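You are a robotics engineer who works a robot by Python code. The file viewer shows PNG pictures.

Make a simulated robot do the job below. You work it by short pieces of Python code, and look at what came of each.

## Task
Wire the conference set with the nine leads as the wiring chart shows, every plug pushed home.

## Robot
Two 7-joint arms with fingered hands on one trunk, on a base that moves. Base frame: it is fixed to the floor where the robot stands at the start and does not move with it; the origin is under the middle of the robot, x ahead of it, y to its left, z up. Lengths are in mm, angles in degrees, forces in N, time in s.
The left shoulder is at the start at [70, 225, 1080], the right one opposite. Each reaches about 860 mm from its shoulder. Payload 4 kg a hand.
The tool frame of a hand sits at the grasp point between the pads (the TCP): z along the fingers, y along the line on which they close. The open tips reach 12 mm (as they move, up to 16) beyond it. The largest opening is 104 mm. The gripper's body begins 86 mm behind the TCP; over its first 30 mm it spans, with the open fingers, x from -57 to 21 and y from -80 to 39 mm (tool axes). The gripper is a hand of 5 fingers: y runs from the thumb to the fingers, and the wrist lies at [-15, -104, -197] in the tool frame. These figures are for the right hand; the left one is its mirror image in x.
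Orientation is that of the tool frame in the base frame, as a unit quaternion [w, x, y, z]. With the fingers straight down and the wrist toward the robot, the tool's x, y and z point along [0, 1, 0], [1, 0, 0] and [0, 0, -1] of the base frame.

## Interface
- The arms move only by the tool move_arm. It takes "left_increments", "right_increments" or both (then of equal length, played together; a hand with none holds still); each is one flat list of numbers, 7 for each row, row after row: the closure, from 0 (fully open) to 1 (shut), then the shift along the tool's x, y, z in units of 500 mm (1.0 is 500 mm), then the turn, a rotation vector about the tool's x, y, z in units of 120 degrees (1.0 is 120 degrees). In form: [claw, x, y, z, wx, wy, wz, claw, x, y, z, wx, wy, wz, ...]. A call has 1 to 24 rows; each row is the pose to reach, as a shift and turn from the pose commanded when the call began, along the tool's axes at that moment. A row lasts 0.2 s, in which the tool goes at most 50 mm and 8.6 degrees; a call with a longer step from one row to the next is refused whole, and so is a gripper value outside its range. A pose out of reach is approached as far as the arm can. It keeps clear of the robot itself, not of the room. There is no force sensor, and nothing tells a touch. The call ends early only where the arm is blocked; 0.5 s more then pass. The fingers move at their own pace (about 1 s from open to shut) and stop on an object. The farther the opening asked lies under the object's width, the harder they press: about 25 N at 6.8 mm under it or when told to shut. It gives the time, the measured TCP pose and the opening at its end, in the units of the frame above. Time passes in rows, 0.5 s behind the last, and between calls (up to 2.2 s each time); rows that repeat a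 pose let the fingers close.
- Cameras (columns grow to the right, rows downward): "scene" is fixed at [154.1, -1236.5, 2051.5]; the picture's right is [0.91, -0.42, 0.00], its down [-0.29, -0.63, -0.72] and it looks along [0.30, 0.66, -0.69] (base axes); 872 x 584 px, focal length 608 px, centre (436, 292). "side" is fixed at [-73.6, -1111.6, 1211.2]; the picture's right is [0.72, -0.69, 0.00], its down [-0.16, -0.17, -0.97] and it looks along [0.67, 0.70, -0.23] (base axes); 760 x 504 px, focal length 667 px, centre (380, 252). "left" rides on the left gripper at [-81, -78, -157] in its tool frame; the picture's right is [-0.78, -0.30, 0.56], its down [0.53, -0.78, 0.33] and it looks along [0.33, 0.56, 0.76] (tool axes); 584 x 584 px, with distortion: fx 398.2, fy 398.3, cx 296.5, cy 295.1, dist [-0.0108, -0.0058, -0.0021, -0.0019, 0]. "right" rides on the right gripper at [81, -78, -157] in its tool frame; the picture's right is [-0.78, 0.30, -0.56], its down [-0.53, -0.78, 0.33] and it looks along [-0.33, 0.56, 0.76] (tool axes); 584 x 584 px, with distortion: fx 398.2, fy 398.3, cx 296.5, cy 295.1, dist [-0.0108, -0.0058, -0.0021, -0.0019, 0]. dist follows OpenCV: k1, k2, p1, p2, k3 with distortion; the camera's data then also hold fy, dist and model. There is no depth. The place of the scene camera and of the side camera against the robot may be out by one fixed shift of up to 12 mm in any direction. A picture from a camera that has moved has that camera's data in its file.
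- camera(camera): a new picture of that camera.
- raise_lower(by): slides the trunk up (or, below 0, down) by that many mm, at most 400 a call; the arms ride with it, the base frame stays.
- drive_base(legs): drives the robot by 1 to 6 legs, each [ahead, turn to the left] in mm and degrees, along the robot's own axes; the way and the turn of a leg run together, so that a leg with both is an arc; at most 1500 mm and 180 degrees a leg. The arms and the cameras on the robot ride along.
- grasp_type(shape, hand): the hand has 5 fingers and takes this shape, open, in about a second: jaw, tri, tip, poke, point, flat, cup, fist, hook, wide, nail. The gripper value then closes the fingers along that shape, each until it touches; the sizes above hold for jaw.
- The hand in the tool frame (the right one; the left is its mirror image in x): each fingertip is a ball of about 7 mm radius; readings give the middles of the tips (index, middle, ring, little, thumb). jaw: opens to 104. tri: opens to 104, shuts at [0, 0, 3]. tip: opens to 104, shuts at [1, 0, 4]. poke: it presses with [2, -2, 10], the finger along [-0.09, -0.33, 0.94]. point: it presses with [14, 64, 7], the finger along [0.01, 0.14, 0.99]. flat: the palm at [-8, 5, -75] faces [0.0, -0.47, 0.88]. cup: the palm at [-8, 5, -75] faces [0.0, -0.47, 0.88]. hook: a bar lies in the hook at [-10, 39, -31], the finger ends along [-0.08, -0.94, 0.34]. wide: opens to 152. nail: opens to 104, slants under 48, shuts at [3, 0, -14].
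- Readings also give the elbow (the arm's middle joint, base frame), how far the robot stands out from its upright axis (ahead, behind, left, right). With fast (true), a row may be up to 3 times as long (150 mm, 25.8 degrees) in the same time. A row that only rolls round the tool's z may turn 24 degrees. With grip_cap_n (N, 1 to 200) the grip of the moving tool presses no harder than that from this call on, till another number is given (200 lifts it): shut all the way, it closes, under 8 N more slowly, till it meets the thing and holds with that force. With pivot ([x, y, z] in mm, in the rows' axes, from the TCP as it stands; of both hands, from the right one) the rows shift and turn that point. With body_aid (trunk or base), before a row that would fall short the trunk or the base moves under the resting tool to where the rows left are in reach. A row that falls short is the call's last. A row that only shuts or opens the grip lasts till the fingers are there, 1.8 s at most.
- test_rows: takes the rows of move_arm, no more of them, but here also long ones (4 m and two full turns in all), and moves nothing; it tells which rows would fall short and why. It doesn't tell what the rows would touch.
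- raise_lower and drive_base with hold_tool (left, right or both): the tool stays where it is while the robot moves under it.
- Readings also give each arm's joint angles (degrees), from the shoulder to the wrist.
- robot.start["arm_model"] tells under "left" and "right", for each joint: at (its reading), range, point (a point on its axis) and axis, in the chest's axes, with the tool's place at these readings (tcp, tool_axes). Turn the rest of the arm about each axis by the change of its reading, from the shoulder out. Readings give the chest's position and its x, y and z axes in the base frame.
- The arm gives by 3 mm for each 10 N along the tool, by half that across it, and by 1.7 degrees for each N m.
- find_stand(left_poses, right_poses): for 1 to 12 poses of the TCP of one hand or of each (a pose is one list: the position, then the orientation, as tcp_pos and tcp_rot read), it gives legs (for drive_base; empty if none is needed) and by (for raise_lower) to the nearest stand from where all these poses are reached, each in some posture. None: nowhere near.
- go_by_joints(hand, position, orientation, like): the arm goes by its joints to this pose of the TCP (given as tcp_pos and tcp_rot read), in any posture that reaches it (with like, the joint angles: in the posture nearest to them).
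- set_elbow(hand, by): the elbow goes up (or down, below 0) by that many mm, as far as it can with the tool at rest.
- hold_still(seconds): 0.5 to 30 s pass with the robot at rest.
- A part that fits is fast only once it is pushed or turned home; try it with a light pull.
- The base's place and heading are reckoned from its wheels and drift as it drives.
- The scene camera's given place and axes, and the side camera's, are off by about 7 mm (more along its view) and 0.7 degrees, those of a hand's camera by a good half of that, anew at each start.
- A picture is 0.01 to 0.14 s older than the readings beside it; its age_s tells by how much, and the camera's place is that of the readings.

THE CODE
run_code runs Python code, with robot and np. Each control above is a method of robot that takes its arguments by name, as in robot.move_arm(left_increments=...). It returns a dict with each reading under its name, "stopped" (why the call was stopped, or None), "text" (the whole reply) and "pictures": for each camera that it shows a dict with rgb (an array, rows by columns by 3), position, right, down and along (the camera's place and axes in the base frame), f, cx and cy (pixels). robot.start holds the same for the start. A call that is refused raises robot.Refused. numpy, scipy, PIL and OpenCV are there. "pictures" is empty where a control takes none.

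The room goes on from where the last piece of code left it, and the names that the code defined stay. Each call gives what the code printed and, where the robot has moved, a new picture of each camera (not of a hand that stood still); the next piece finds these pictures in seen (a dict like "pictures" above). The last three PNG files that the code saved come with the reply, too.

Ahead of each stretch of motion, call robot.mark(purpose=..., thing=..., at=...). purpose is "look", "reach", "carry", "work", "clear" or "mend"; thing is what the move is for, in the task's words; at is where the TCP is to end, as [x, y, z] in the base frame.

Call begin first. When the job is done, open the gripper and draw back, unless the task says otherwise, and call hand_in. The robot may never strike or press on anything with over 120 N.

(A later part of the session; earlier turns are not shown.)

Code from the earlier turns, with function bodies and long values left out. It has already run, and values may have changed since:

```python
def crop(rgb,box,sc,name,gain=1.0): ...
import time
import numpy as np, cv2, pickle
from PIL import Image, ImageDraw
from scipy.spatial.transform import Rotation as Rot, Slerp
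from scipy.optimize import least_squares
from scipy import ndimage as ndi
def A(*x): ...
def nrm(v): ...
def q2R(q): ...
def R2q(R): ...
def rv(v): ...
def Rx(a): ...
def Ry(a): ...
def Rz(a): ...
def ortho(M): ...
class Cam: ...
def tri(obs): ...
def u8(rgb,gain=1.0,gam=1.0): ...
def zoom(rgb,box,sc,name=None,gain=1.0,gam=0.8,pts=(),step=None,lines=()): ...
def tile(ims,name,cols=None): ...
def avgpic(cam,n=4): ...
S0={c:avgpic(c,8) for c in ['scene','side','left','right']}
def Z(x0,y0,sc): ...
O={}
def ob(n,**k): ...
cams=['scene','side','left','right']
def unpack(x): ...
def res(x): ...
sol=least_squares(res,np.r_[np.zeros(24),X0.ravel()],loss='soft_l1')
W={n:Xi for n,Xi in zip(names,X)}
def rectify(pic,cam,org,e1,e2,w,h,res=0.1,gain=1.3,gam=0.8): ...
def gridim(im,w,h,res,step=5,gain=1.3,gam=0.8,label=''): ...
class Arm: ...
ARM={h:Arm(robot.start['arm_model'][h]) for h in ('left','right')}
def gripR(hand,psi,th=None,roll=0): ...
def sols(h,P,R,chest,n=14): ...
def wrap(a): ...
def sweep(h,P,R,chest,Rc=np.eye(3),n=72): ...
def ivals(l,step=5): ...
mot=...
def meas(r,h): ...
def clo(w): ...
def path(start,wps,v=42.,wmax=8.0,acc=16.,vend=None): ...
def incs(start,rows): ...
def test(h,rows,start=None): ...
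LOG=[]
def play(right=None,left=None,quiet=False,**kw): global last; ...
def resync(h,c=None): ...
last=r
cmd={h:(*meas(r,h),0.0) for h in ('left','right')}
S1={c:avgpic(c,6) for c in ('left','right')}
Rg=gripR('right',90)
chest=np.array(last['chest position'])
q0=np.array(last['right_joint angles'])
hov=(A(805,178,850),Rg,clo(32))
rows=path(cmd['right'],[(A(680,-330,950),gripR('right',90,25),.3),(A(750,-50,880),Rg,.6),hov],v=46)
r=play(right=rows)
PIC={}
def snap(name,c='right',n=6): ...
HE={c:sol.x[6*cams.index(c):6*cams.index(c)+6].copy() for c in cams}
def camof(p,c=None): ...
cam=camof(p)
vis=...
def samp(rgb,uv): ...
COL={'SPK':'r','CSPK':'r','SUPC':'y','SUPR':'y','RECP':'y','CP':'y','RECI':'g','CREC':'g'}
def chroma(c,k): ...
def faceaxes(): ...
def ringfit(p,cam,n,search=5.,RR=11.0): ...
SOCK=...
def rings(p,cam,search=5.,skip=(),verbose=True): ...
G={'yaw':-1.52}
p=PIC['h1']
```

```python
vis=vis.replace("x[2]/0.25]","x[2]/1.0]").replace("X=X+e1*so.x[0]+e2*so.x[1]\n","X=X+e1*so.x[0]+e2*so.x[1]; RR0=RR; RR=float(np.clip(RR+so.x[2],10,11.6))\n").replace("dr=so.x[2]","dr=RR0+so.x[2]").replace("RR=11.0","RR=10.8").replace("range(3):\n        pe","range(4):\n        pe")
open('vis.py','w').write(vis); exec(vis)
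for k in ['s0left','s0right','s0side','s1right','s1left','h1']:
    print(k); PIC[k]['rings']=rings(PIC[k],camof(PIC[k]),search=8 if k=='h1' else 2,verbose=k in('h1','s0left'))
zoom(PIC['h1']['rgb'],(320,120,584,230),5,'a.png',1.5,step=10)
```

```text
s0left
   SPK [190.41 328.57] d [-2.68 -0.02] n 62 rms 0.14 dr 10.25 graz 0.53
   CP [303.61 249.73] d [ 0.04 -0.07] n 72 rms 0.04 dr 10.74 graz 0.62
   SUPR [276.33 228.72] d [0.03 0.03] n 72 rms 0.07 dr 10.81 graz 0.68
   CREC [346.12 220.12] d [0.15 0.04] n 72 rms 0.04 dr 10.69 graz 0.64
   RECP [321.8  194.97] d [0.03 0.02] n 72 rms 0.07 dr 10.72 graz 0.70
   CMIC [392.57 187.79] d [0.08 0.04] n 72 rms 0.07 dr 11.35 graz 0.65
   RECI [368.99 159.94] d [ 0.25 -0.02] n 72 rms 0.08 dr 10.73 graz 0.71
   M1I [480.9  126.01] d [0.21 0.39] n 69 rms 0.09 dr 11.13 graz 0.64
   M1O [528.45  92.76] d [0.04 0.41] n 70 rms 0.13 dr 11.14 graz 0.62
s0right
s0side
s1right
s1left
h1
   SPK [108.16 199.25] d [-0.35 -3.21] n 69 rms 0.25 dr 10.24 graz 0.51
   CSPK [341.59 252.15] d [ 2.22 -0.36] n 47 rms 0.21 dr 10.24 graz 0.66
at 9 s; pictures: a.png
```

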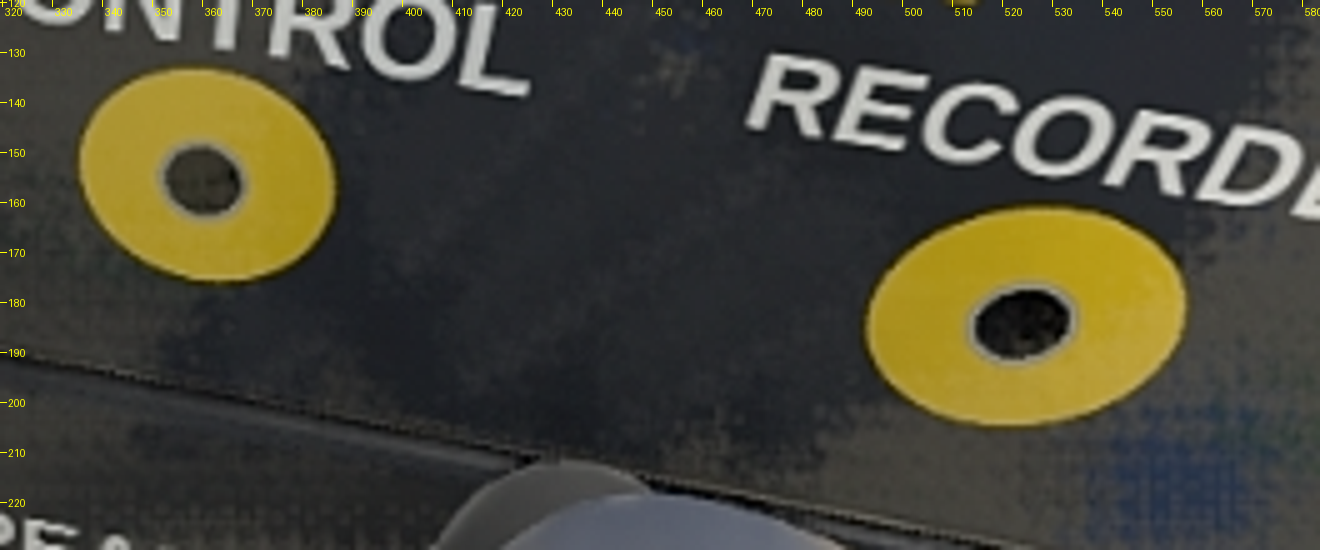

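```python
vis=vis.replace("dirs[::2]*(RR-1.8)","dirs[::2]*(RR-bw)").replace("dirs[::2]*(RR+2.2)","dirs[::2]*(RR+bw)").replace("    if search>0:\n","    bw=float(np.clip(1.5*mmpx,0.8,2))\n    if search>0:\n").replace("hw=np.clip(pxmm*2.5,1.3,3.)","hw=np.clip(pxmm*2.5,1.3,5. if it==0 else 3.)")
open('vis.py','w').write(vis); exec(vis)
for k in ['s0left','s0right','s0side','s1right','s1left','h1']:
    PIC[k]['rings']=rings(PIC[k],camof(PIC[k]),search=8 if k=='h1' else 2,verbose=k in('h1',))
# manual observations
for k in PIC: PIC[k].setdefault('man',{}); PIC[k].setdefault('rings',{})
for n,o in O.items():
    for c,uv in o.items():
        if n not in PIC['s0'+c]['rings']: PIC['s0'+c]['man'][n]=np.array(uv)
z1=Z(0,100,3); z2=Z(250,200,3)
PIC['s1right']['man'].update({n:np.array(z1(*v)) for n,v in dict(B1b=(242,525),Y1a=(391,657),B2b=(386,896),B5a=(460,1032),Y2a=(93,1208),B5b=(1049,1352),Rb=(786,1005),m1_tfl=(149,249),m1_tbl=(318,96),m1_tbr=(527,254),m1_tfr=(395,413),con_bfr=(19,240)).items()})
PIC['s1left']['man'].update({n:np.array(z2(*v)) for n,v in dict(B1a=(440,915),B2a=(935,1076),rec_tfr=(912,440),rec_tbr=(676,108),m1_tbl=(871,121)).items()})
PIC['h1']['man']['B1a']=A(311,391)
TOOLOBS=[('right',A(1.6,22.9,3.6),A(306,332.5)),('right',A(0,-24.3,3.3),A(275.5,419.5))]
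# nominal camera in the tool frame
NOM={}
for h in ('left','right'):
    p=S0[h]; Pt,Rt=meas(robot.start,h); c=Cam(p); NOM[h]=(Rt.T@(c.C-Pt),Rt.T@c.R); print(h,NOM[h])
for k in ('s1right','h1'):
    p=PIC[k]; Pt,Rt=meas(p.get('r',None) or r,'right') if k=='h1' else (A(659.6,-347.1,1236.5),q2R([0,.707,.707,-.002])); c=Cam(p); print(k,Rt.T@(c.C-Pt),np.degrees(Rot.from_matrix(NOM['right'][1].T@Rt.T@c.R).as_rotvec()))
ba=r'''
def toolcam(h,he=None):
    he=HE[h] if he is None else he; p=S0[h]; q=dict(p); q['position']=NOM[h][0]; q['right'],q['down'],q['along']=NOM[h][1].T
    return Cam(q,he[:3],he[3:])
def camof(p,refined=False,he=None):
    he=HE[p['h']] if he is None else he; c=Cam(p,he[:3],he[3:])
    if refined and 'dpose' in p: movecam(c,p['dpose'],p)
    return c
def movecam(c,x,p):
    o=c.C+c.R@A(0,35,190) if p['h'] in ('left','right') else c.C
    Rr=rv(x[3:]); c.C=o+Rr@(c.C-o)+x[:3]; c.R=Rr@c.R; return c
LOW=['SPK','CSPK','CP','CREC','CMIC','M1I','M1O','M2I','M2O','M3I','M3O','M4I','M4O','M5I','M5O']; UP=['SUPC','SUPR','RECP','RECI']
def bundle(keys,verbose=True,sp=0.55,sr=0.09):
    from scipy.sparse import lil_matrix
    nm=sorted({n for k in keys for n in list(PIC[k]['rings'])+list(PIC[k].get('man',{}))}); ix={n:i for i,n in enumerate(nm)}
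    hk=[k for k in keys if PIC[k]['h'] in('left','right')]; nh=len(hk); o1=24+3+4; o2=o1+6*nh
    x0=np.r_[np.concatenate([HE[c] for c in cams]),G.get('boff',np.zeros(3)),G['yaw'],G.get('x0',874.5),G.get('zl',856.),G.get('zu',919.),np.concatenate([PIC[k].get('dpose',np.zeros(6)) for k in hk]),np.array([W[n] for n in nm]).ravel()]
    obs={}
    for k in keys:
        p=PIC[k]; l=[(ix[n],f['uv'],0.15 if f['n']>62 else 0.35) for n,f in p['rings'].items()]+[(ix[n],uv,0.8 if n[0] in 'BGRY' and n[-1] in 'ab' else 0.6) for n,uv in p.get('man',{}).items()]
        obs[k]=(np.array([a[0] for a in l],int),np.array([a[1] for a in l]).reshape(-1,2),np.array([a[2] for a in l]))
    def getcam(x,k):
        p=PIC[k]; i=cams.index(p['h']); c=camof(p,he=x[6*i:6*i+6])
        if k in hk:
            j=hk.index(k); movecam(c,x[o1+6*j:o1+6*j+6],p)
            if k.startswith('s0'): Rb=Rz(x[26]); c.C=Rb@c.C+A(x[24],x[25],0); c.R=Rb@c.R
        return c
    def parts(x):
        X=x[o2:].reshape(-1,3); r={}
        for k in keys:
            i,uv,sg=obs[k]; r[k]=((getcam(x,k).proj(X[i])-uv)/sg[:,None]).ravel()
        r['pri']=x[:27]/np.array([8,8,10,.45,.45,.45]*2+[2.3,2.3,3,.25,.25,.25]*2+[2,2,.2])
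        r['pose']=x[o1:o2]/np.tile([sp]*3+[sr]*3,nh)
        kk=-np.tan(np.radians(x[27])); so=[n for n in SOCK if n in ix]
        r['plane']=np.array([(X[ix[n],0]-x[28]-kk*X[ix[n],1])/0.25 for n in so]+[(X[ix[n],2]-(x[29] if n in LOW else x[30]))/0.25 for n in so])
        r['tool']=np.concatenate([(toolcam(h,x[6*cams.index(h):6*cams.index(h)+6]).proj(Xt)-uv)/1.5 for h,Xt,uv in TOOLOBS])
        return r
    def f(x):
        r=np.concatenate(list(parts(x).values())); return r
    so=least_squares(f,x0,loss='soft_l1',f_scale=1.5,x_scale='jac',max_nfev=25); x=so.x
    for i,c in enumerate(cams): HE[c]=x[6*i:6*i+6].copy()
    G['boff']=x[24:27]; G['yaw'],G['x0'],G['zl'],G['zu']=x[27:31]
    for j,k in enumerate(hk): PIC[k]['dpose']=x[o1+6*j:o1+6*j+6].copy()
    for n in nm: W[n]=x[o2+3*ix[n]:o2+3*ix[n]+3].copy()
    if verbose:
        sd=np.sqrt(np.diag(np.linalg.pinv(so.jac.T@so.jac)))
        for c in cams: print(c,HE[c],'+-',sd[6*cams.index(c):6*cams.index(c)+6])
        print(G); r=parts(x)
        for k in r: print(k,'rms %.2f'%np.sqrt(np.mean(r[k]**2)) if len(r[k]) else '',PIC[k].get('dpose','') if k in PIC else (r[k] if k=='tool' else ''))
        print({n:tuple(float(v) for v in np.round(W[n],1)) for n in SOCK})
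'''
open('ba.py','w').write(ba); exec(ba)
t=time.time(); bundle(list(PIC)); print(time.time()-t)
print({n:np.round(W[n],1).tolist() for n in W if n[-1] in 'ab'})
```

```text
SPK [108.14 199.25] d [-0.36 -3.2 ] n 69 rms 0.25 dr 10.24 graz 0.51
   CSPK [341.59 252.15] d [ 2.22 -0.36] n 47 rms 0.21 dr 10.24 graz 0.66
left (array([ -81.02,  -79.02, -156.57]), array([[-0.78,  0.53,  0.34],
       [-0.3 , -0.78,  0.56],
       [ 0.56,  0.33,  0.76]]))
right (array([  80.96,  -77.6 , -156.33]), array([[-0.78, -0.53, -0.33],
       [ 0.3 , -0.78,  0.55],
       [-0.55,  0.33,  0.76]]))
s1right [  80.66  -78.14 -157.01] [0.14 0.04 0.01]
h1 [  82.44  -78.82 -156.22] [0.13 0.14 0.  ]
scene [-6.68  2.61 12.31  0.03  0.26  0.18] +- [5.66 4.89 4.72 0.15 0.18 0.17]
side [-1.3   2.23  0.87 -0.02  0.22 -0.13] +- [3.13 3.37 3.63 0.12 0.11 0.14]
left [-0.53  0.35 -0.69 -0.11 -0.06 -0.01] +- [1.4  1.36 1.68 0.13 0.13 0.12]
right [-1.53 -0.63  3.8  -0.04  0.07 -0.14] +- [0.71 0.89 1.84 0.13 0.12 0.09]
{'yaw': np.float64(-1.6281636695215203), 'boff': array([ 0.82, -0.27,  0.01]), 'x0': np.float64(873.0566504819088), 'zl': np.float64(857.9057850979203), 'zu': np.float64(920.497997263597)}
h1 rms 0.14 [-0.04  0.23  0.09  0.01 -0.    0.01]
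s0scene rms 0.51 
s0side rms 0.35 
s0left rms 0.31 [ 0.02 -0.11  0.06  0.   -0.04  0.01]
s0right rms 0.30 [ 0.04  0.09  0.03  0.02 -0.   -0.  ]
s1left rms 0.30 [-0.04  0.14 -0.03  0.01  0.04 -0.  ]
s1right rms 0.28 [ 0.04 -0.4  -0.1  -0.05  0.   -0.01]
pri rms 0.49 
pose rms 0.24 
plane rms 0.15 
tool rms 1.09 [-1.15 -1.43  0.78  0.86]
{'SPK': (882.4, 331.1, 857.9), 'CSPK': (878.1, 176.7, 857.9), 'SUPC': (877.9, 172.2, 920.5), 'CP': (876.1, 107.1, 857.9), 'SUPR': (876.2, 107.0, 920.5), 'CREC': (874.1, 37.0, 857.9), 'RECP': (874.1, 36.7, 920.5), 'CMIC': (872.2, -32.7, 857.9), 'RECI': (872.2, -29.0, 920.5), 'M1I': (868.8, -149.5, 857.9), 'M1O': (867.2, -205.5, 857.9), 'M2I': (864.7, -289.3, 857.9), 'M2O': (863.2, -345.3, 857.9), 'M3I': (861.0, -429.3, 857.9), 'M3O': (859.3, -485.2, 857.9), 'M4I': (856.8, -569.1, 858.0), 'M4O': (855.3, -625.0, 857.9), 'M5I': (852.9, -708.8, 857.9), 'M5O': (851.3, -764.7, 857.9)}
2.0435540676116943
{'B1a': [821.0, 178.4, 792.7], 'B1b': [830.2, -202.4, 791.3], 'B2a': [718.8, 32.9, 792.4], 'B2b': [708.7, -348.1, 791.5], 'B3a': [625.9, 174.8, 792.4], 'B3b': [599.5, -205.9, 792.2], 'B4a': [526.4, 130.9, 792.9], 'B4b': [513.3, -251.0, 793.0], 'B5a': [669.0, -407.5, 792.9], 'B5b': [644.4, -789.0, 792.3], 'Ga': [700.0, 323.1, 792.6], 'Gb': [690.0, -95.2, 792.4], 'Ra': [758.7, -139.0, 793.2], 'Rb': [748.1, -560.4, 791.5], 'Y1a': [809.4, -292.3, 792.4], 'Y1b': [795.9, -712.3, 789.5], 'Y2a': [558.1, -310.5, 792.8], 'Y2b': [515.0, -730.7, 793.0]}
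at 9 s; pictures: none, as the robot has not moved
```

```python
p=PIC['h1']; cam=camof(p,True); d_,e1,e2=faceaxes()
tile([gridim(rectify(p,cam,W[n],e1,e2,30,30,0.08),30,30,0.08,gain=1.6,label=n) for n in ('SPK','CSPK','SUPC','SUPR')],'a.png',4)
print([ringfit(p,cam,n,3) for n in ('SUPC','SUPR')])
```

```text
[{'uv': array([360.53, 155.46]), 'X': array([877.95, 172.04, 920.42]), 'n': 30, 'rms': 0.2884033495616562, 'dr': np.float64(10.587408110880425), 'graz': np.float64(0.8143337964967976), 'mmpx': np.float64(0.4584458701237315)}, {'uv': array([523.95, 183.88]), 'X': array([876.14, 106.14, 920.34]), 'n': 37, 'rms': 0.322557523632401, 'dr': np.float64(10.462845711042583), 'graz': np.float64(0.8038908767548005), 'mmpx': np.float64(0.4646169074543802)}]
at 9 s; pictures: a.png
```

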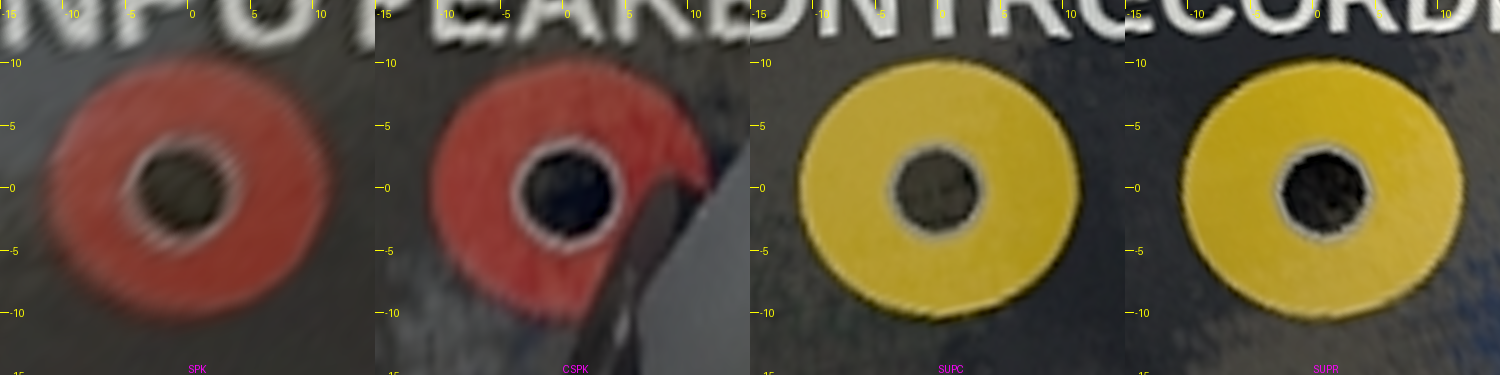

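```python
vis=vis[:vis.index('def ringfit')]+r'''
def ringfit(p,cam,n,search=5.):
    rgb=p['rgb']; k=COL.get(n,'b'); d,e1,e2=faceaxes(); X=W[n].copy(); H,Wd=rgb.shape[:2]
    cc=(X-cam.C)@cam.R
    if cc[2]<40 or np.hypot(*(cc[:2]/cc[2]))>1.1: return None
    uv=cam.proj(X)
    if not(4<uv[0]<Wd-4 and 4<uv[1]<H-4): return None
    th=np.radians(np.arange(0,360,5)); c1=np.cos(th)[:,None]*e1; c2=np.sin(th)[:,None]*e2; dirs=c1+c2
    ab0=A(*RINGAB[k]); ab=ab0.copy()
    vd=nrm(X-cam.C); graz=abs(vd@d); mmpx=np.linalg.norm(X-cam.C)/cam.f; bw=float(np.clip(1.5*mmpx,0.8,2))
    if search>0:
        ring=c1*ab[0]+c2*ab[1]
        a=nrm(np.cross(vd,e2)); b=np.cross(vd,a); g=np.arange(-search,search+.01,max(0.35,mmpx/2)); off=g[:,None,None]*a+g[None,:,None]*b
        ins=chroma(samp(rgb,cam.proj(X+off[:,:,None]+(ring-dirs*bw)[::2])),k); out=chroma(samp(rgb,cam.proj(X+off[:,:,None]+(ring+dirs*bw)[::2])),k)
        sc=np.sqrt(np.clip(ins-out,0,None)).mean(-1); i,j=np.unravel_index(sc.argmax(),sc.shape)
        r_=nrm(X+off[i,j]-cam.C); X=cam.C+r_*((W[n]-cam.C)@d)/(r_@d)
    for it in range(4):
        ring=X+c1*ab[0]+c2*ab[1]; pe=cam.proj(ring); t=np.roll(pe,-1,0)-np.roll(pe,1,0); nn=np.stack([t[:,1],-t[:,0]],1); nn/=np.linalg.norm(nn,axis=1,keepdims=True)
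        nn*=np.sign(((pe-cam.proj(X))*nn).sum(1))[:,None]
        pxmm=np.abs(((cam.proj(ring+dirs)-pe)*nn).sum(1)); hw=np.clip(pxmm*2.5,1.3,3.)
        s=np.linspace(-1,1,21); prof=chroma(samp(rgb,pe[:,None]+nn[:,None]*(s[None]*hw[:,None])[...,None]),k)
        hi=prof[:,:3].mean(1); lo=prof[:,-3:].mean(1); con=hi-lo
        f=np.clip((prof-lo[:,None])/np.maximum(con,1e-3)[:,None],-.2,1.2); e=(np.trapezoid(f,s,axis=1)-1)*hw
        ok=(con>max(4,0.45*np.percentile(con,80)))&(pe[:,0]>3)&(pe[:,0]<Wd-4)&(pe[:,1]>3)&(pe[:,1]<H-4)
        if ok.sum()<30: return None
        J=np.stack([((cam.proj(ring+v)-pe)*nn).sum(1) for v in (e1,e2,c1,c2)],1)
        so=least_squares(lambda x:np.r_[(J@x-e)[ok]/0.2,(ab+x[2:]-ab0)/0.12],np.zeros(4),loss='cauchy'); X=X+e1*so.x[0]+e2*so.x[1]; ab=ab+so.x[2:]
    rs=(J@so.x-e); good=ok&(np.abs(rs)<0.5)
    return dict(uv=cam.proj(X),X=X,n=int(good.sum()),rms=float(np.sqrt(np.mean(rs[good]**2))) if good.any() else 9,ab=ab,graz=graz,mmpx=mmpx)
RINGAB={'y':(11.15,10.3),'r':(11.0,10.1),'g':(11.1,10.3),'b':(11.3,10.9)}
'''+vis[vis.index('SOCK=['):].replace("'rms %.2f dr %.2f graz %.2f'%(f['rms'],f['dr'],f['graz'])","f['ab'],'rms %.2f graz %.2f'%(f['rms'],f['graz'])")
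open('vis.py','w').write(vis); exec(vis)
for k in ['s0left','s0right','s0side','s1right','s1left','h1']:
    PIC[k]['rings']=rings(PIC[k],camof(PIC[k],k[:2]!='s0'),search=2,verbose=k in('h1','s0left'))
    for n in PIC[k]['rings']: PIC[k]['man'].pop(n,None)
ba=ba.replace("        r['tool']=","        yy=lambda n:X[ix[n],1]; df=[yy('M%dI'%i)-yy('M%dO'%i) for i in range(1,6)]; dg=[yy('M%dI'%i)-yy('M%dI'%(i+1)) for i in range(1,5)]; dh=[yy('CSPK')-yy('CP'),yy('CP')-yy('CREC'),yy('CREC')-yy('CMIC')]\n        r['even']=np.r_[np.array(df)-56,np.array(dg)-140,np.array(dh)-70]/0.2\n        r['tool']=")
open('ba.py','w').write(ba); exec(ba)
bundle(list(PIC))
plug=r'''
from scipy.spatial import ConvexHull
from matplotlib.path import Path as MPath
'''
try: exec(plug); print('mpl ok')
except Exception as e: print(e)
```

```text
SPK [190.27 328.33] d [0.14 0.2 ] n 63 [ 9.3 10.3] rms 0.10 graz 0.53
   CP [303.59 249.72] d [0.15 0.67] n 72 [10.95 10.35] rms 0.03 graz 0.62
   SUPR [276.31 228.72] d [0.15 0.7 ] n 72 [11.09 10.31] rms 0.03 graz 0.68
   CREC [346.1  220.13] d [0.2 0.7] n 72 [10.86 10.3 ] rms 0.02 graz 0.64
   RECP [321.78 194.96] d [0.08 0.77] n 72 [10.96 10.28] rms 0.02 graz 0.70
   CMIC [392.58 187.8 ] d [0.34 0.83] n 72 [11.32 11.2 ] rms 0.08 graz 0.65
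   RECI [368.96 159.94] d [0.24 0.77] n 72 [10.93 10.26] rms 0.02 graz 0.71
   M1I [480.88 126.  ] d [0.39 0.76] n 69 [11.15 10.95] rms 0.09 graz 0.64
   M1O [528.44  92.76] d [0.41 0.82] n 70 [11.21 10.86] rms 0.11 graz 0.62
   SPK [108.18 199.23] d [ 0.05 -0.02] n 72 [10.94 10.03] rms 0.06 graz 0.51
   CSPK [342.75 252.52] d [1.14 0.39] n 53 [11.07 10.11] rms 0.07 graz 0.66
   SUPC [360.48 155.44] d [0.21 0.19] n 72 [11.05 10.16] rms 0.04 graz 0.81
   SUPR [523.86 183.88] d [2.   0.74] n 72 [11.14 10.17] rms 0.05 graz 0.80
scene [-5.94  3.86 10.91  0.03  0.25  0.19] +- [5.49 4.83 2.81 0.15 0.18 0.16]
side [-0.09  3.27 -0.58 -0.04  0.2  -0.11] +- [2.69 3.09 1.65 0.12 0.1  0.13]
left [ 0.73 -0.18 -0.54 -0.17 -0.15 -0.04] +- [1.3  1.25 1.46 0.13 0.13 0.12]
right [-1.55 -0.34  5.11 -0.06  0.08 -0.14] +- [0.68 0.81 1.62 0.11 0.11 0.09]
{'yaw': np.float64(-1.6350758193067143), 'boff': array([ 0.45, -0.7 ,  0.01]), 'x0': np.float64(873.5267107953306), 'zl': np.float64(856.4267257964925), 'zu': np.float64(919.0222638494823)}
h1 rms 0.21 [ 0.07  0.4  -0.04 -0.    0.01 -0.  ]
s0scene rms 0.52 
s0side rms 0.33 
s0left rms 0.34 [ 0.04 -0.18 -0.09  0.   -0.01  0.02]
s0right rms 0.30 [-0.01  0.13  0.06  0.03 -0.    0.01]
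s1left rms 0.18 [-0.06  0.14  0.09  0.02  0.01  0.  ]
s1right rms 0.33 [-0.02 -0.56  0.04 -0.05  0.   -0.01]
pri rms 0.54 
pose rms 0.29 
plane rms 0.15 
even rms 0.22 
tool rms 1.19 [-1.09 -1.74  0.71  0.96]
{'SPK': (883.0, 331.4, 856.5), 'CSPK': (878.6, 176.5, 856.4), 'SUPC': (878.5, 172.4, 919.0), 'CP': (876.5, 106.7, 856.4), 'SUPR': (876.6, 106.6, 919.0), 'CREC': (874.6, 36.6, 856.4), 'RECP': (874.6, 36.3, 919.0), 'CMIC': (872.5, -33.3, 856.4), 'RECI': (872.7, -29.7, 919.0), 'M1I': (869.2, -150.3, 856.4), 'M1O': (867.6, -206.3, 856.4), 'M2I': (865.2, -290.2, 856.4), 'M2O': (863.6, -346.2, 856.4), 'M3I': (861.3, -430.1, 856.4), 'M3O': (859.6, -486.2, 856.4), 'M4I': (857.3, -570.2, 856.5), 'M4O': (855.7, -626.2, 856.5), 'M5I': (853.3, -710.2, 856.5), 'M5O': (851.7, -766.2, 856.4)}
No module named 'matplotlib'
at 9 s; pictures: none, as the robot has not moved
```

```python
plug=r'''
from scipy.spatial import ConvexHull
def _sph(n=60):
    i=np.arange(n)+.5; ph=np.arccos(1-2*i/n); th=np.pi*(1+5**.5)*i
    return np.r_[np.stack([np.cos(th)*np.sin(ph),np.sin(th)*np.sin(ph),np.cos(ph)],1),np.eye(3),-np.eye(3)]
SPH=_sph()
def rbox(x0,x1,hw,hh,r):
    c=np.array([[x,y,z] for x in (x0+r,x1-r) for y in (-hw+r,hw-r) for z in (-hh+r,hh-r)]); return (c[:,None]+r*SPH[None]).reshape(-1,3)
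def rcyl(x0,x1,R,r0,r1):
    th=np.radians(np.arange(0,360,6)); o=[]
    for a in np.radians([0,22,45,68,90]):
        for x,rr in ((x0+r0-r0*np.sin(a),R-r0+r0*np.cos(a)),(x1-r1+r1*np.sin(a),R-r1+r1*np.cos(a))):
            o.append(np.stack([np.full_like(th,x),rr*np.cos(th),rr*np.sin(th)],1))
    return np.concatenate(o)
DIM={'b':dict(L=13.,w=8.,h=6.,r=1.5,pl=12.,pw=6.,ph=4.,pr=0.8),'r':dict(L=13.,w=6.5,h=6.5,r=0.8,pl=30.,pw=3.15,pr=2.),'g':dict(L=13.,w=6.5,h=6.5,r=0.8,pl=14.,pw=1.75,pr=1.2),'y':dict(L=13.,w=6.5,h=6.5,r=0.8,pl=9.5,pw=2.75,pr=1.)}
def model(k,D=None):
    D=D or DIM[k]; L=D['L']
    if k=='b': return rbox(-L,L,D['w'],D['h'],D['r']),rbox(L-2,L+D['pl'],D['pw'],D['ph'],D['pr'])
    return rcyl(-L,L,D['w'],D['r'],D['r']),rcyl(L-1,L+D['pl'],D['pw'],0.1,D['pr'])
RELIEF=rcyl(-24,-12,3.6,.1,.1)
def hull(uv):
    return uv[ConvexHull(uv).vertices]
def inside(poly,pts,m=0):
    c=poly.astype(np.float32); return np.array([cv2.pointPolygonTest(c,(float(a),float(b)),True)>-m for a,b in pts])
def contour(cam,X,R,M,step=1.0):
    """points on the outline: model points, pixels, outward normals"""
    uv=cam.proj(X+M@R.T); v=ConvexHull(uv).vertices; a=v; b=np.roll(v,-1); ln=np.linalg.norm(uv[b]-uv[a],axis=1); cl=np.r_[0,np.cumsum(ln)]
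    s=np.arange(0,cl[-1],step); i=np.searchsorted(cl,s,side='right')-1; t=((s-cl[i])/ln[i])[:,None]
    tt=(uv[b[i]]-uv[a[i]])/ln[i][:,None]
    return a[i],b[i],t,uv[a[i]]*(1-t)+uv[b[i]]*t,np.stack([tt[:,1],-tt[:,0]],1)
def edges(p,cam,k,X,R,hw=3.,D=None,occ=(),usepin=True):
    rgb=p['rgb']; B,Pn=model(k,D); out=[]
    a,b,t,uv,nn=contour(cam,X,R,B); s=np.linspace(-1,1,25)
    c=samp(rgb,uv[:,None]+nn[:,None]*(s*hw)[None,:,None]); prof=chroma(c,k)
    hi=prof[:,:3].mean(1); lo=prof[:,-3:].mean(1); con=hi-lo
    f=np.clip((prof-lo[:,None])/np.maximum(con,1e-3)[:,None],-.1,1.1); e=(np.trapezoid(f,s,axis=1)-1)*hw
    ok=(con>max(5,0.4*np.percentile(con,80)))&~inside(hull(cam.proj(X+RELIEF@R.T)),uv+nn*1.5,1.5)
    hp=hull(cam.proj(X+Pn@R.T)); hb=hull(cam.proj(X+B@R.T))
    if (cam.C-X)@R[:,0]>DIM[k]['L']: ok&=~inside(hp,uv,1.)
    for o in occ: ok&=~inside(o,uv,2.)
    out.append((0,a[ok],b[ok],t[ok],(uv+nn*e[:,None])[ok],nn[ok],np.ones(ok.sum())))
    if usepin:
        a,b,t,uv,nn=contour(cam,X,R,Pn); hw2=min(hw,2.); s=np.linspace(-1,1,25)
        c=samp(rgb,uv[:,None]+nn[:,None]*(s*hw2)[None,:,None]); g=np.linalg.norm(np.gradient(ndi.gaussian_filter1d(c,1.5,axis=1),axis=1),axis=2)/(2*hw2/24)
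        j=g.argmax(1); gm=g.max(1); wq=np.clip(g-0.7*gm[:,None],0,None); e=(wq*s).sum(1)/wq.sum(1)*hw2
        ok=(gm>8)&(j>1)&(j<23)&~inside(hb,uv,2.5)
        for o in occ: ok&=~inside(o,uv,2.)
        out.append((1,a[ok],b[ok],t[ok],(uv+nn*e[:,None])[ok],nn[ok],np.full(ok.sum(),0.6)))
    return out
def edgeres(E,cam,k,X,R,D=None):
    Ms=model(k,D); r=[]
    for m,a,b,t,uv,nn,w in E:
        M=Ms[m]; r.append(((cam.proj(X+(M[a]*(1-t)+M[b]*t)@R.T)-uv)*nn).sum(1)*w)
    return np.concatenate(r)
def pR(yaw,pitch=0,roll=0): return Rz(yaw)@Ry(-pitch)@Rx(roll)
def fitplug(views,k,x0,sig,dims=(),usepin=True,hws=(4,3,2.5,2.5),xp=None,frame=None):
    """views: (pic, cam, occluders). x = x,y,z,yaw,pitch,roll with prior widths sig"""
    x0=np.array(x0,float); x=np.r_[x0,[DIM[k][d] for d in dims]]; xp=np.r_[x0 if xp is None else xp,x[6:]]; sg=np.r_[sig,[1.]*len(dims)]
    def un(x):
        D=dict(DIM[k]); D.update(dict(zip(dims,x[6:]))); return x[:3],pR(*x[3:6]),D
    for hw in hws:
        X,R,D=un(x); Es=[edges(p,cam,k,X,R,hw,D,occ,usepin and hw<3.5) for p,cam,occ in views]
        def f(x):
            X,R,D=un(x); r=np.concatenate([edgeres(E,v[1],k,X,R,D) for E,v in zip(Es,views)])/0.35
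            r=np.sign(r)*np.sqrt(np.log1p(r*r))*0.45
            return np.r_[r,(x-xp)/sg]
        so=least_squares(f,x,x_scale='jac'); x=so.x
    X,R,D=un(x); rs=np.concatenate([edgeres(E,v[1],k,X,R,D) for E,v in zip(Es,views)])
    sd=np.sqrt(np.diag(np.linalg.pinv(so.jac.T@so.jac)))
    return dict(x=x,X=X,R=R,D=D,Es=Es,sd=sd,mad=float(np.median(np.abs(rs))),n=len(rs),k=k,tip=X+R[:,0]*(D['L']+D['pl']))
def showplug(p,cam,k,X,R,E=None,D=None,half=55,sc=6,gain=1.6,pts=(),lines=()):
    c=cam.proj(X+R[:,0]*8); Ls=list(lines)
    for M,col in zip(model(k,D),((255,0,255),(0,255,255))):
        h=hull(cam.proj(X+M@R.T)); Ls.append((np.r_[h,h[:1]],col))
    box=(round(c[0])-half,round(c[1])-half,round(c[0])+half,round(c[1])+half)
    im=zoom(p['rgb'],box,sc,None,gain,lines=Ls,pts=pts); d=ImageDraw.Draw(im)
    for e in (E or []):
        for u,v in e[4]: a,b=(u-box[0]+.5)*sc,(v-box[1]+.5)*sc; d.point([(a,b),(a+1,b),(a,b+1),(a+1,b+1)],fill=(255,255,0))
    return im
'''
open('plug.py','w').write(plug); exec(plug)
V=[(PIC[k],camof(PIC[k],True),()) for k in ('h1','s1left')]
c0=camof(PIC['s0left'],True); Rb=Rz(G['boff'][2]); c0.C=Rb@c0.C+A(*G['boff'][:2],0); c0.R=Rb@c0.R; V.append((PIC['s0left'],c0,()))
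F=fitplug(V,'b',np.r_[W['B1a'],88,0,0],[3,3,3,10,2,1],dims=('L','w','h','pl','pw','ph'))
print(F['x'],F['sd'],F['mad'],F['n'])
tile([showplug(v[0],v[1],'b',F['X'],F['R'],E,F['D'],half=h,sc=600/2/h) for v,E,h in zip(V,F['Es'],(45,25,25))],'a.png')
```

```text
[822.19 178.72 789.7   90.82  -1.02   0.07  12.69   7.29   6.37  12.78   6.     4.19] [0.15 0.1  0.38 0.53 1.18 0.93 0.09 0.13 0.31 0.28 0.3  0.7 ] 0.10620393027669878 317
at 9 s; pictures: a.png
```

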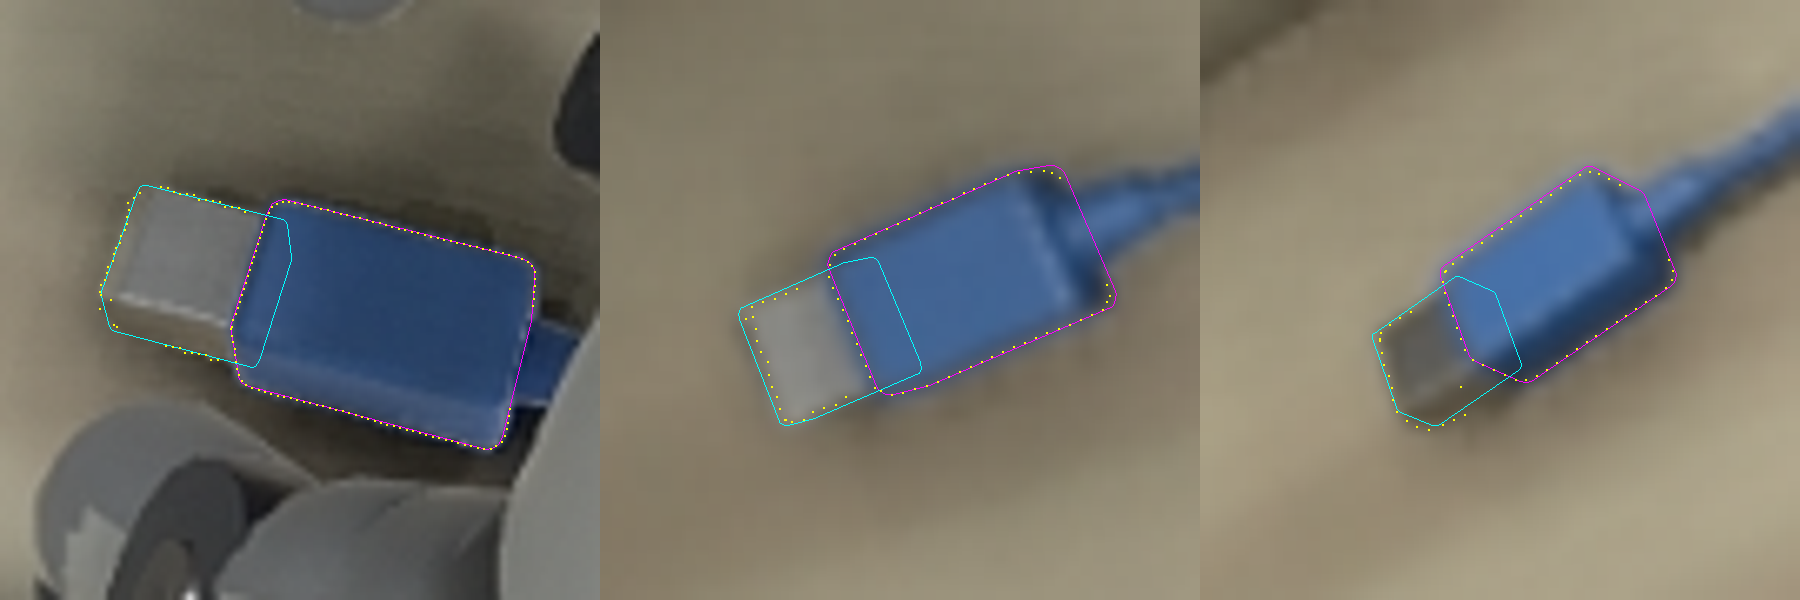

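```python
DIM['b'].update(L=12.8,w=7.4,h=6.3,pl=12.6,pw=6.0,ph=4.0)
for h,sg in (('right',1),('left',-1)):
    NOM[h]=(A(81*sg,-78,-157),NOM[h][1])
NOM['right']=(NOM['right'][0],NOM['right'][1]@rv([0.09,0.06,0]))
def toolpose(cam,h):
    tc=toolcam(h); R=cam.R@tc.R.T; return cam.C-R@tc.C,R
PC={'right':A(0.5,-0.4,3.5),'left':A(-0.5,-0.4,3.5)}
ZT=783.4
def rotdiff(Ra,Rb): return np.degrees(Rot.from_matrix(Ra@Rb.T).as_rotvec())
Pt,Rt=toolpose(camof(PIC['h1'],True),'right'); print(Pt,cmd['right'][0],rotdiff(Rt,cmd['right'][1]))
def graspat(h,X,yaw,back=1.5,zc=8.6):
    R=gripR(h,yaw); c=X-back*pR(yaw)[:,0]; c=A(c[0],c[1],ZT+zc); return c-R@PC[h],R
Pg,Rgg=graspat('right',F['X'],F['x'][3]); off=cmd['right'][0]-Pt; print(Pg,off)
rows=path(cmd['right'],[(Pg+off+A(-2,0,22),Rgg,clo(32)),(Pg+off,Rgg,clo(32))],v=25,acc=10,vend=4); print(len(rows),test('right',rows))
mot=mot.replace("'stands out','chest ')","'stands out','chest ','right joints allow','left joints allow')"); open('mot.py','w').write(mot); _L=LOG; exec(mot); LOG=_L
r=play(right=rows); print(r['right_fingertips'])
p=snap('g1'); zoom(p['rgb'],(220,290,380,450),7,'a.png',1.8,step=10)
```

```text
[804.85 180.62 852.18] [805. 178. 850.] [-0.25 -0.1   0.1 ]
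[822.65 174.68 794.45] [ 0.15 -2.62 -2.18]
7 every row is in reach
r t11.0 [824.2 172.5 794.8] err [1.4  0.44 2.53] [ 0.05 -0.16 -0.11] w 30.1 q [ 43.   4. -65.  79.  18. -49.  81.] el [ 560. -226.  925.] cz 1159.4
[[1.6, 22.9, 3.6], [-8.8, -3.6, -47.0], [-25.2, -7.2, -55.3], [-35.5, -8.0, -62.0], [0.0, -24.3, 3.3]]
at 11 s; pictures: scene, right, side, a.png
```

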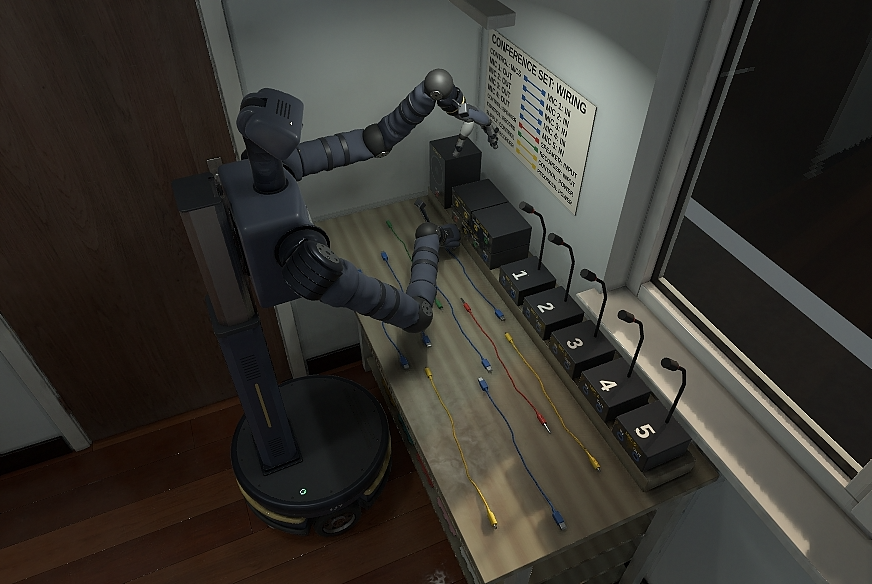

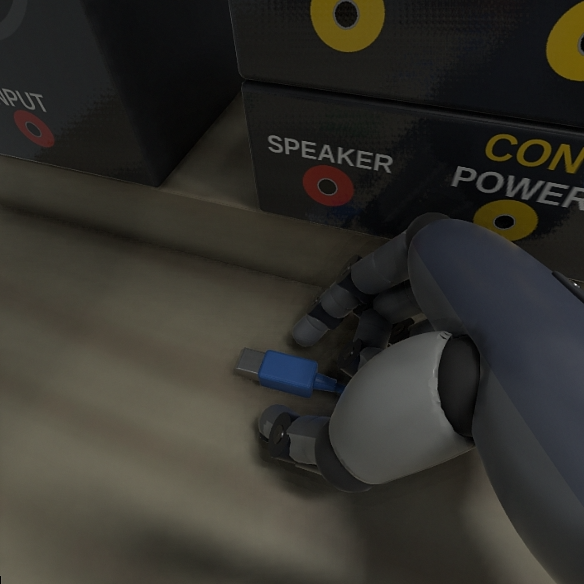

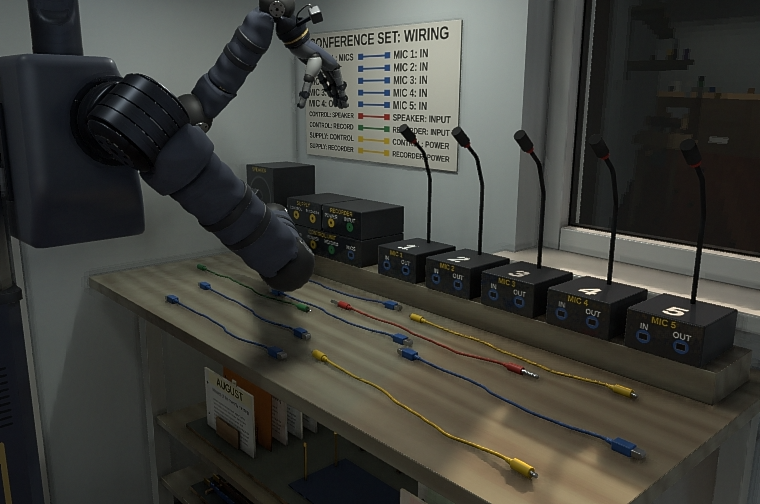

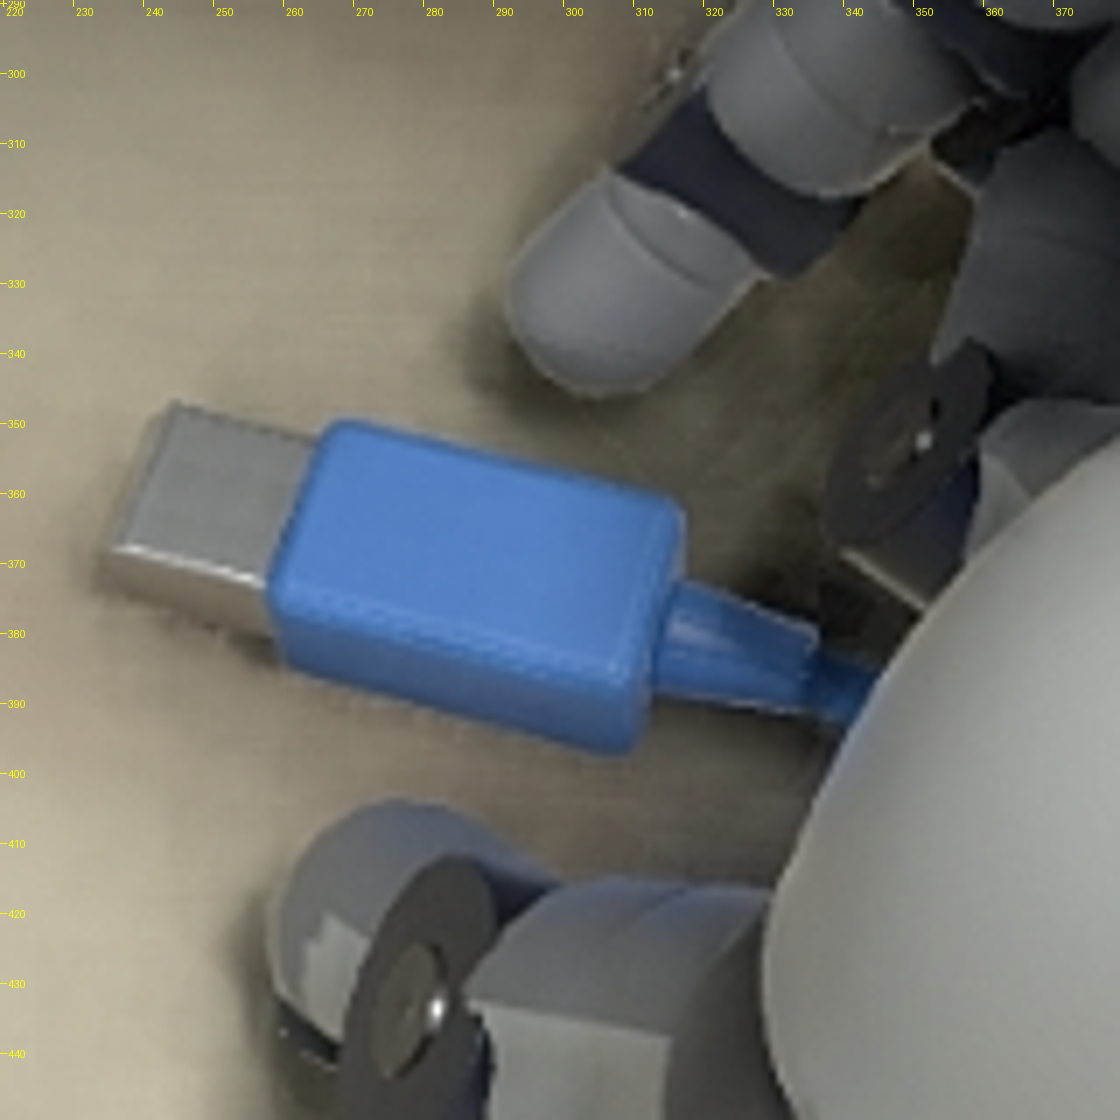

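```python
p=PIC['g1']; p['rings']=rings(p,camof(p),search=3); p['man']={}
bundle(list(PIC))
cam=camof(p,True); F0=fitplug([(p,cam,()),(PIC['h1'],camof(PIC['h1'],True),())],'b',F['x'][:6],[2,2,2,3,1,1],dims=('L','w','h','pl','pw','ph')); print(F0['x'],F0['sd'],F0['mad'])
Pt,Rt=toolpose(cam,'right'); print('tool',Pt,'pinch',Pt+Rt@PC['right'],'cmd',cmd['right'][0])
robot.mark(purpose='reach',thing='blue lead, first plug',at=[823,174,794])
P_,R_,_=cmd['right']
r=play(right=[(P_,R_,1.0)],grip_cap_n=200); print(r['right_fingertips'])
p=snap('c1'); zoom(p['rgb'],(220,290,380,450),7,'a.png',1.8,step=10)
```

```text
SPK [ 33.68 128.73] d [ 3.91 -0.49] n 72 [10.91  9.91] rms 0.06 graz 0.51
   CSPK [327.38 186.04] d [ 4.08 -1.45] n 72 [10.96 10.09] rms 0.05 graz 0.75
   SUPC [346.23  13.19] d [ 4.91 -2.33] n 41 [10.99 10.16] rms 0.05 graz 0.92
   CP [504.12 220.94] d [ 5.02 -1.99] n 53 [10.97 10.  ] rms 0.06 graz 0.76
scene [-6.12  4.39 11.47  0.03  0.27  0.19] +- [5.52 4.86 2.82 0.15 0.18 0.16]
side [-0.18  4.3  -0.22 -0.02  0.22 -0.13] +- [2.68 3.09 1.64 0.12 0.1  0.13]
left [ 0.92 -0.23  0.22 -0.13 -0.12 -0.03] +- [1.27 1.22 1.44 0.13 0.12 0.12]
right [-1.91  0.06  6.   -0.03  0.08 -0.1 ] +- [0.65 0.8  1.59 0.11 0.1  0.09]
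{'yaw': np.float64(-1.654027332597142), 'boff': array([ 0.53, -0.67,  0.01]), 'x0': np.float64(874.065458536316), 'zl': np.float64(855.7522740596038), 'zu': np.float64(918.3155142456886)}
h1 rms 0.18 [ 0.54 -0.2   0.09 -0.07  0.02 -0.03]
s0scene rms 0.52 
s0side rms 0.34 
s0left rms 0.34 [ 0.04 -0.15 -0.14  0.01 -0.01  0.01]
s0right rms 0.30 [ 0.    0.1   0.04  0.01 -0.    0.01]
s1left rms 0.18 [-0.04  0.1   0.11  0.01  0.01  0.  ]
s1right rms 0.33 [-0.03 -0.61  0.14 -0.07 -0.01 -0.02]
g1 rms 0.20 [-0.45  0.94 -0.19  0.11 -0.01  0.03]
pri rms 0.59 
pose rms 0.52 
plane rms 0.14 
even rms 0.20 
tool rms 1.22 [-1.2  -1.77  0.64  0.96]
{'SPK': (883.6, 331.0, 855.8), 'CSPK': (879.2, 176.3, 855.7), 'SUPC': (879.1, 172.3, 918.3), 'CP': (877.1, 106.3, 855.8), 'SUPR': (877.2, 106.4, 918.3), 'CREC': (875.1, 36.4, 855.7), 'RECP': (875.2, 36.1, 918.3), 'CMIC': (873.0, -33.6, 855.7), 'RECI': (873.3, -29.9, 918.3), 'M1I': (869.7, -150.5, 855.8), 'M1O': (868.1, -206.5, 855.8), 'M2I': (865.6, -290.4, 855.7), 'M2O': (864.1, -346.4, 855.7), 'M3I': (861.7, -430.4, 855.7), 'M3O': (860.0, -486.4, 855.7), 'M4I': (857.6, -570.4, 855.8), 'M4O': (856.0, -626.4, 855.8), 'M5I': (853.5, -710.4, 855.8), 'M5O': (851.9, -766.4, 855.8)}
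[823.06 178.52 788.51  90.86  -1.03   0.16  12.65   7.27   6.45  12.95   6.34   3.73] [0.35 0.15 0.83 0.37 0.76 0.91 0.08 0.11 0.26 0.22 0.25 0.55] 0.07428358294288381
tool [823.23 173.73 794.2 ] pinch [822.82 176.26 791.74] cmd [822.8  172.06 792.27]
r t12.5 [823.1 173.  797.3] err [0.3  0.94 5.03] [ 0.13 -0.24 -0.13] w 6.4 q [ 43.   4. -65.  79.  18. -49.  82.] el [ 562. -226.  926.] cz 1159.5
[[3.1, 9.0, 3.8], [-8.8, -3.8, -52.5], [-24.5, -5.5, -60.1], [-36.0, -8.2, -65.7], [-4.4, -13.1, 1.7]]
at 13 s; pictures: scene, right, side, a.png
```

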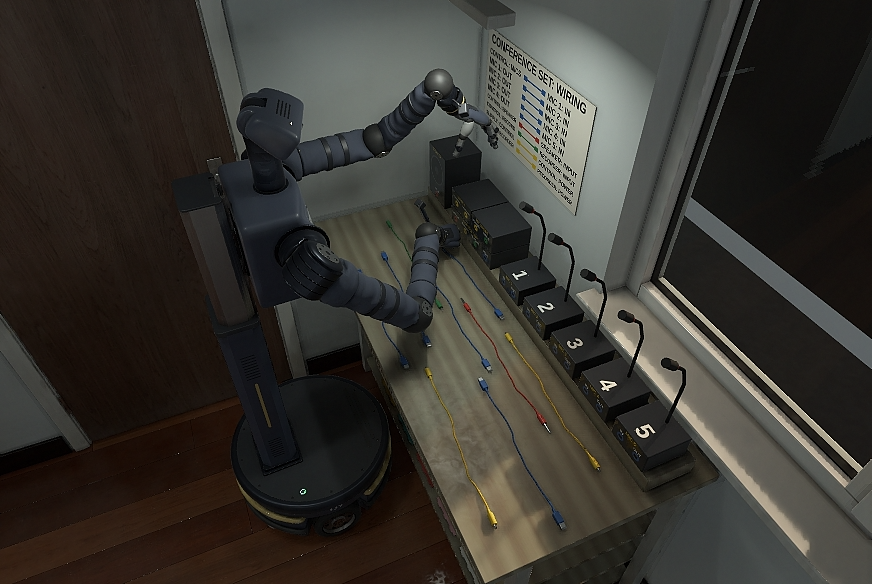

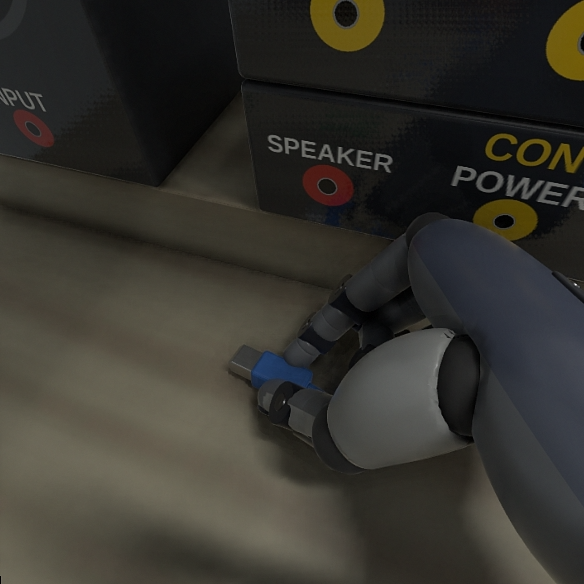

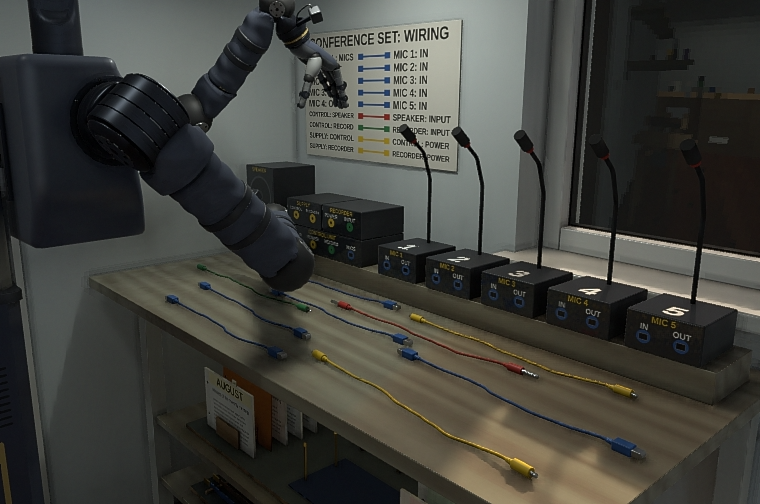

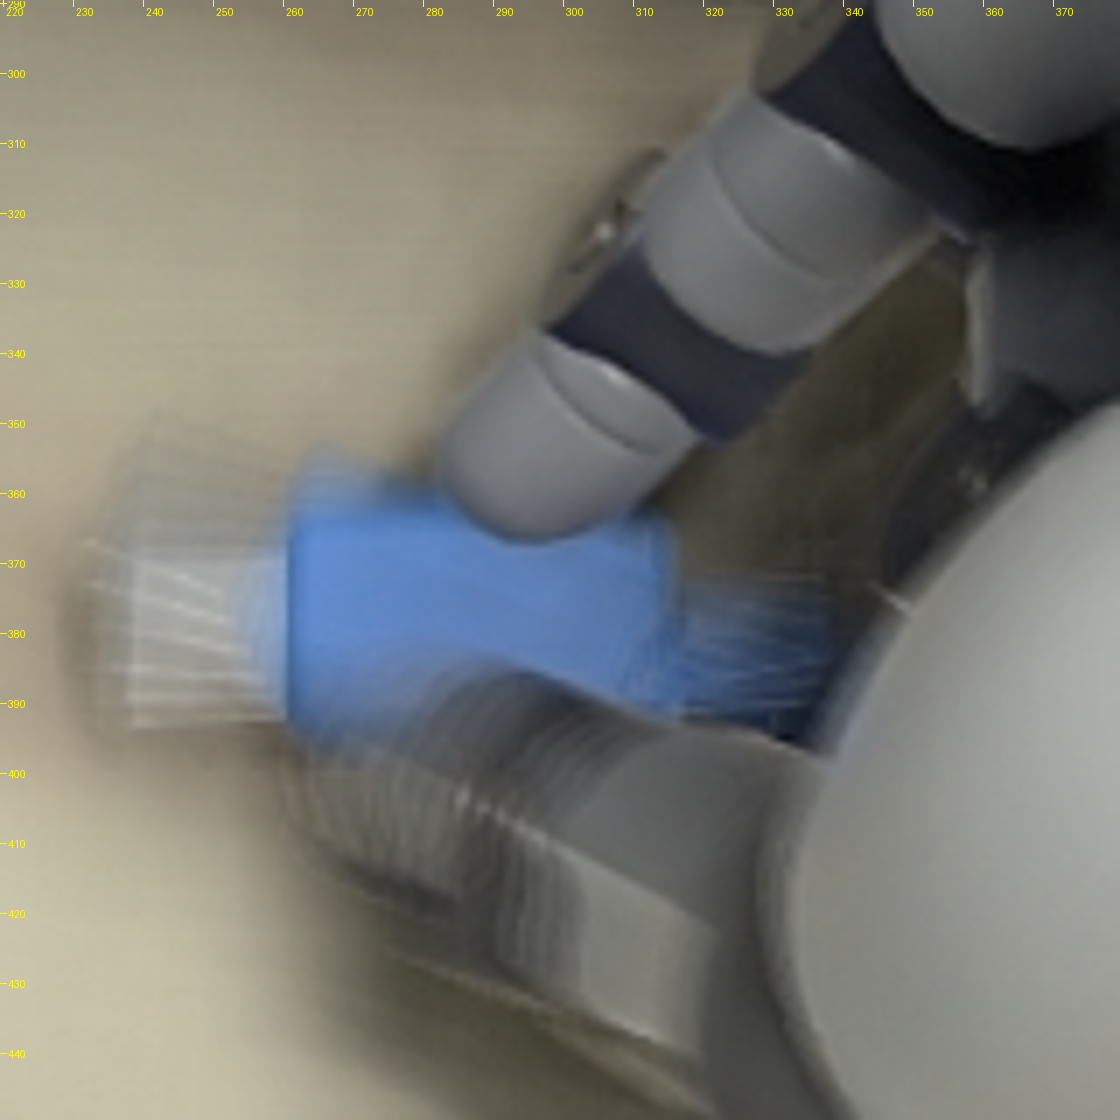

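```python
ims=[]
for i in range(6):
    q=robot.camera(camera='right'); ims.append(zoom(q['pictures']['right']['rgb'],(215,300,355,440),3.5,None,1.8))
tile(ims,'a.png',3); print(q['text'])
r=robot.hold_still(seconds=0.5); last=r; print(r['clock'],r['right_tcp_pos'],r['right_gripper_width'],r['right_fingertips'])
```

```text
taken
14.0 [823.1, 171.8, 796.5] 6.3 [[1.1, 8.6, 4.3], [-7.7, -2.9, -58.0], [-25.1, -3.1, -66.4], [-36.8, -6.2, -71.2], [5.4, -14.7, 3.0]]
at 14 s; pictures: scene, side, a.png
```

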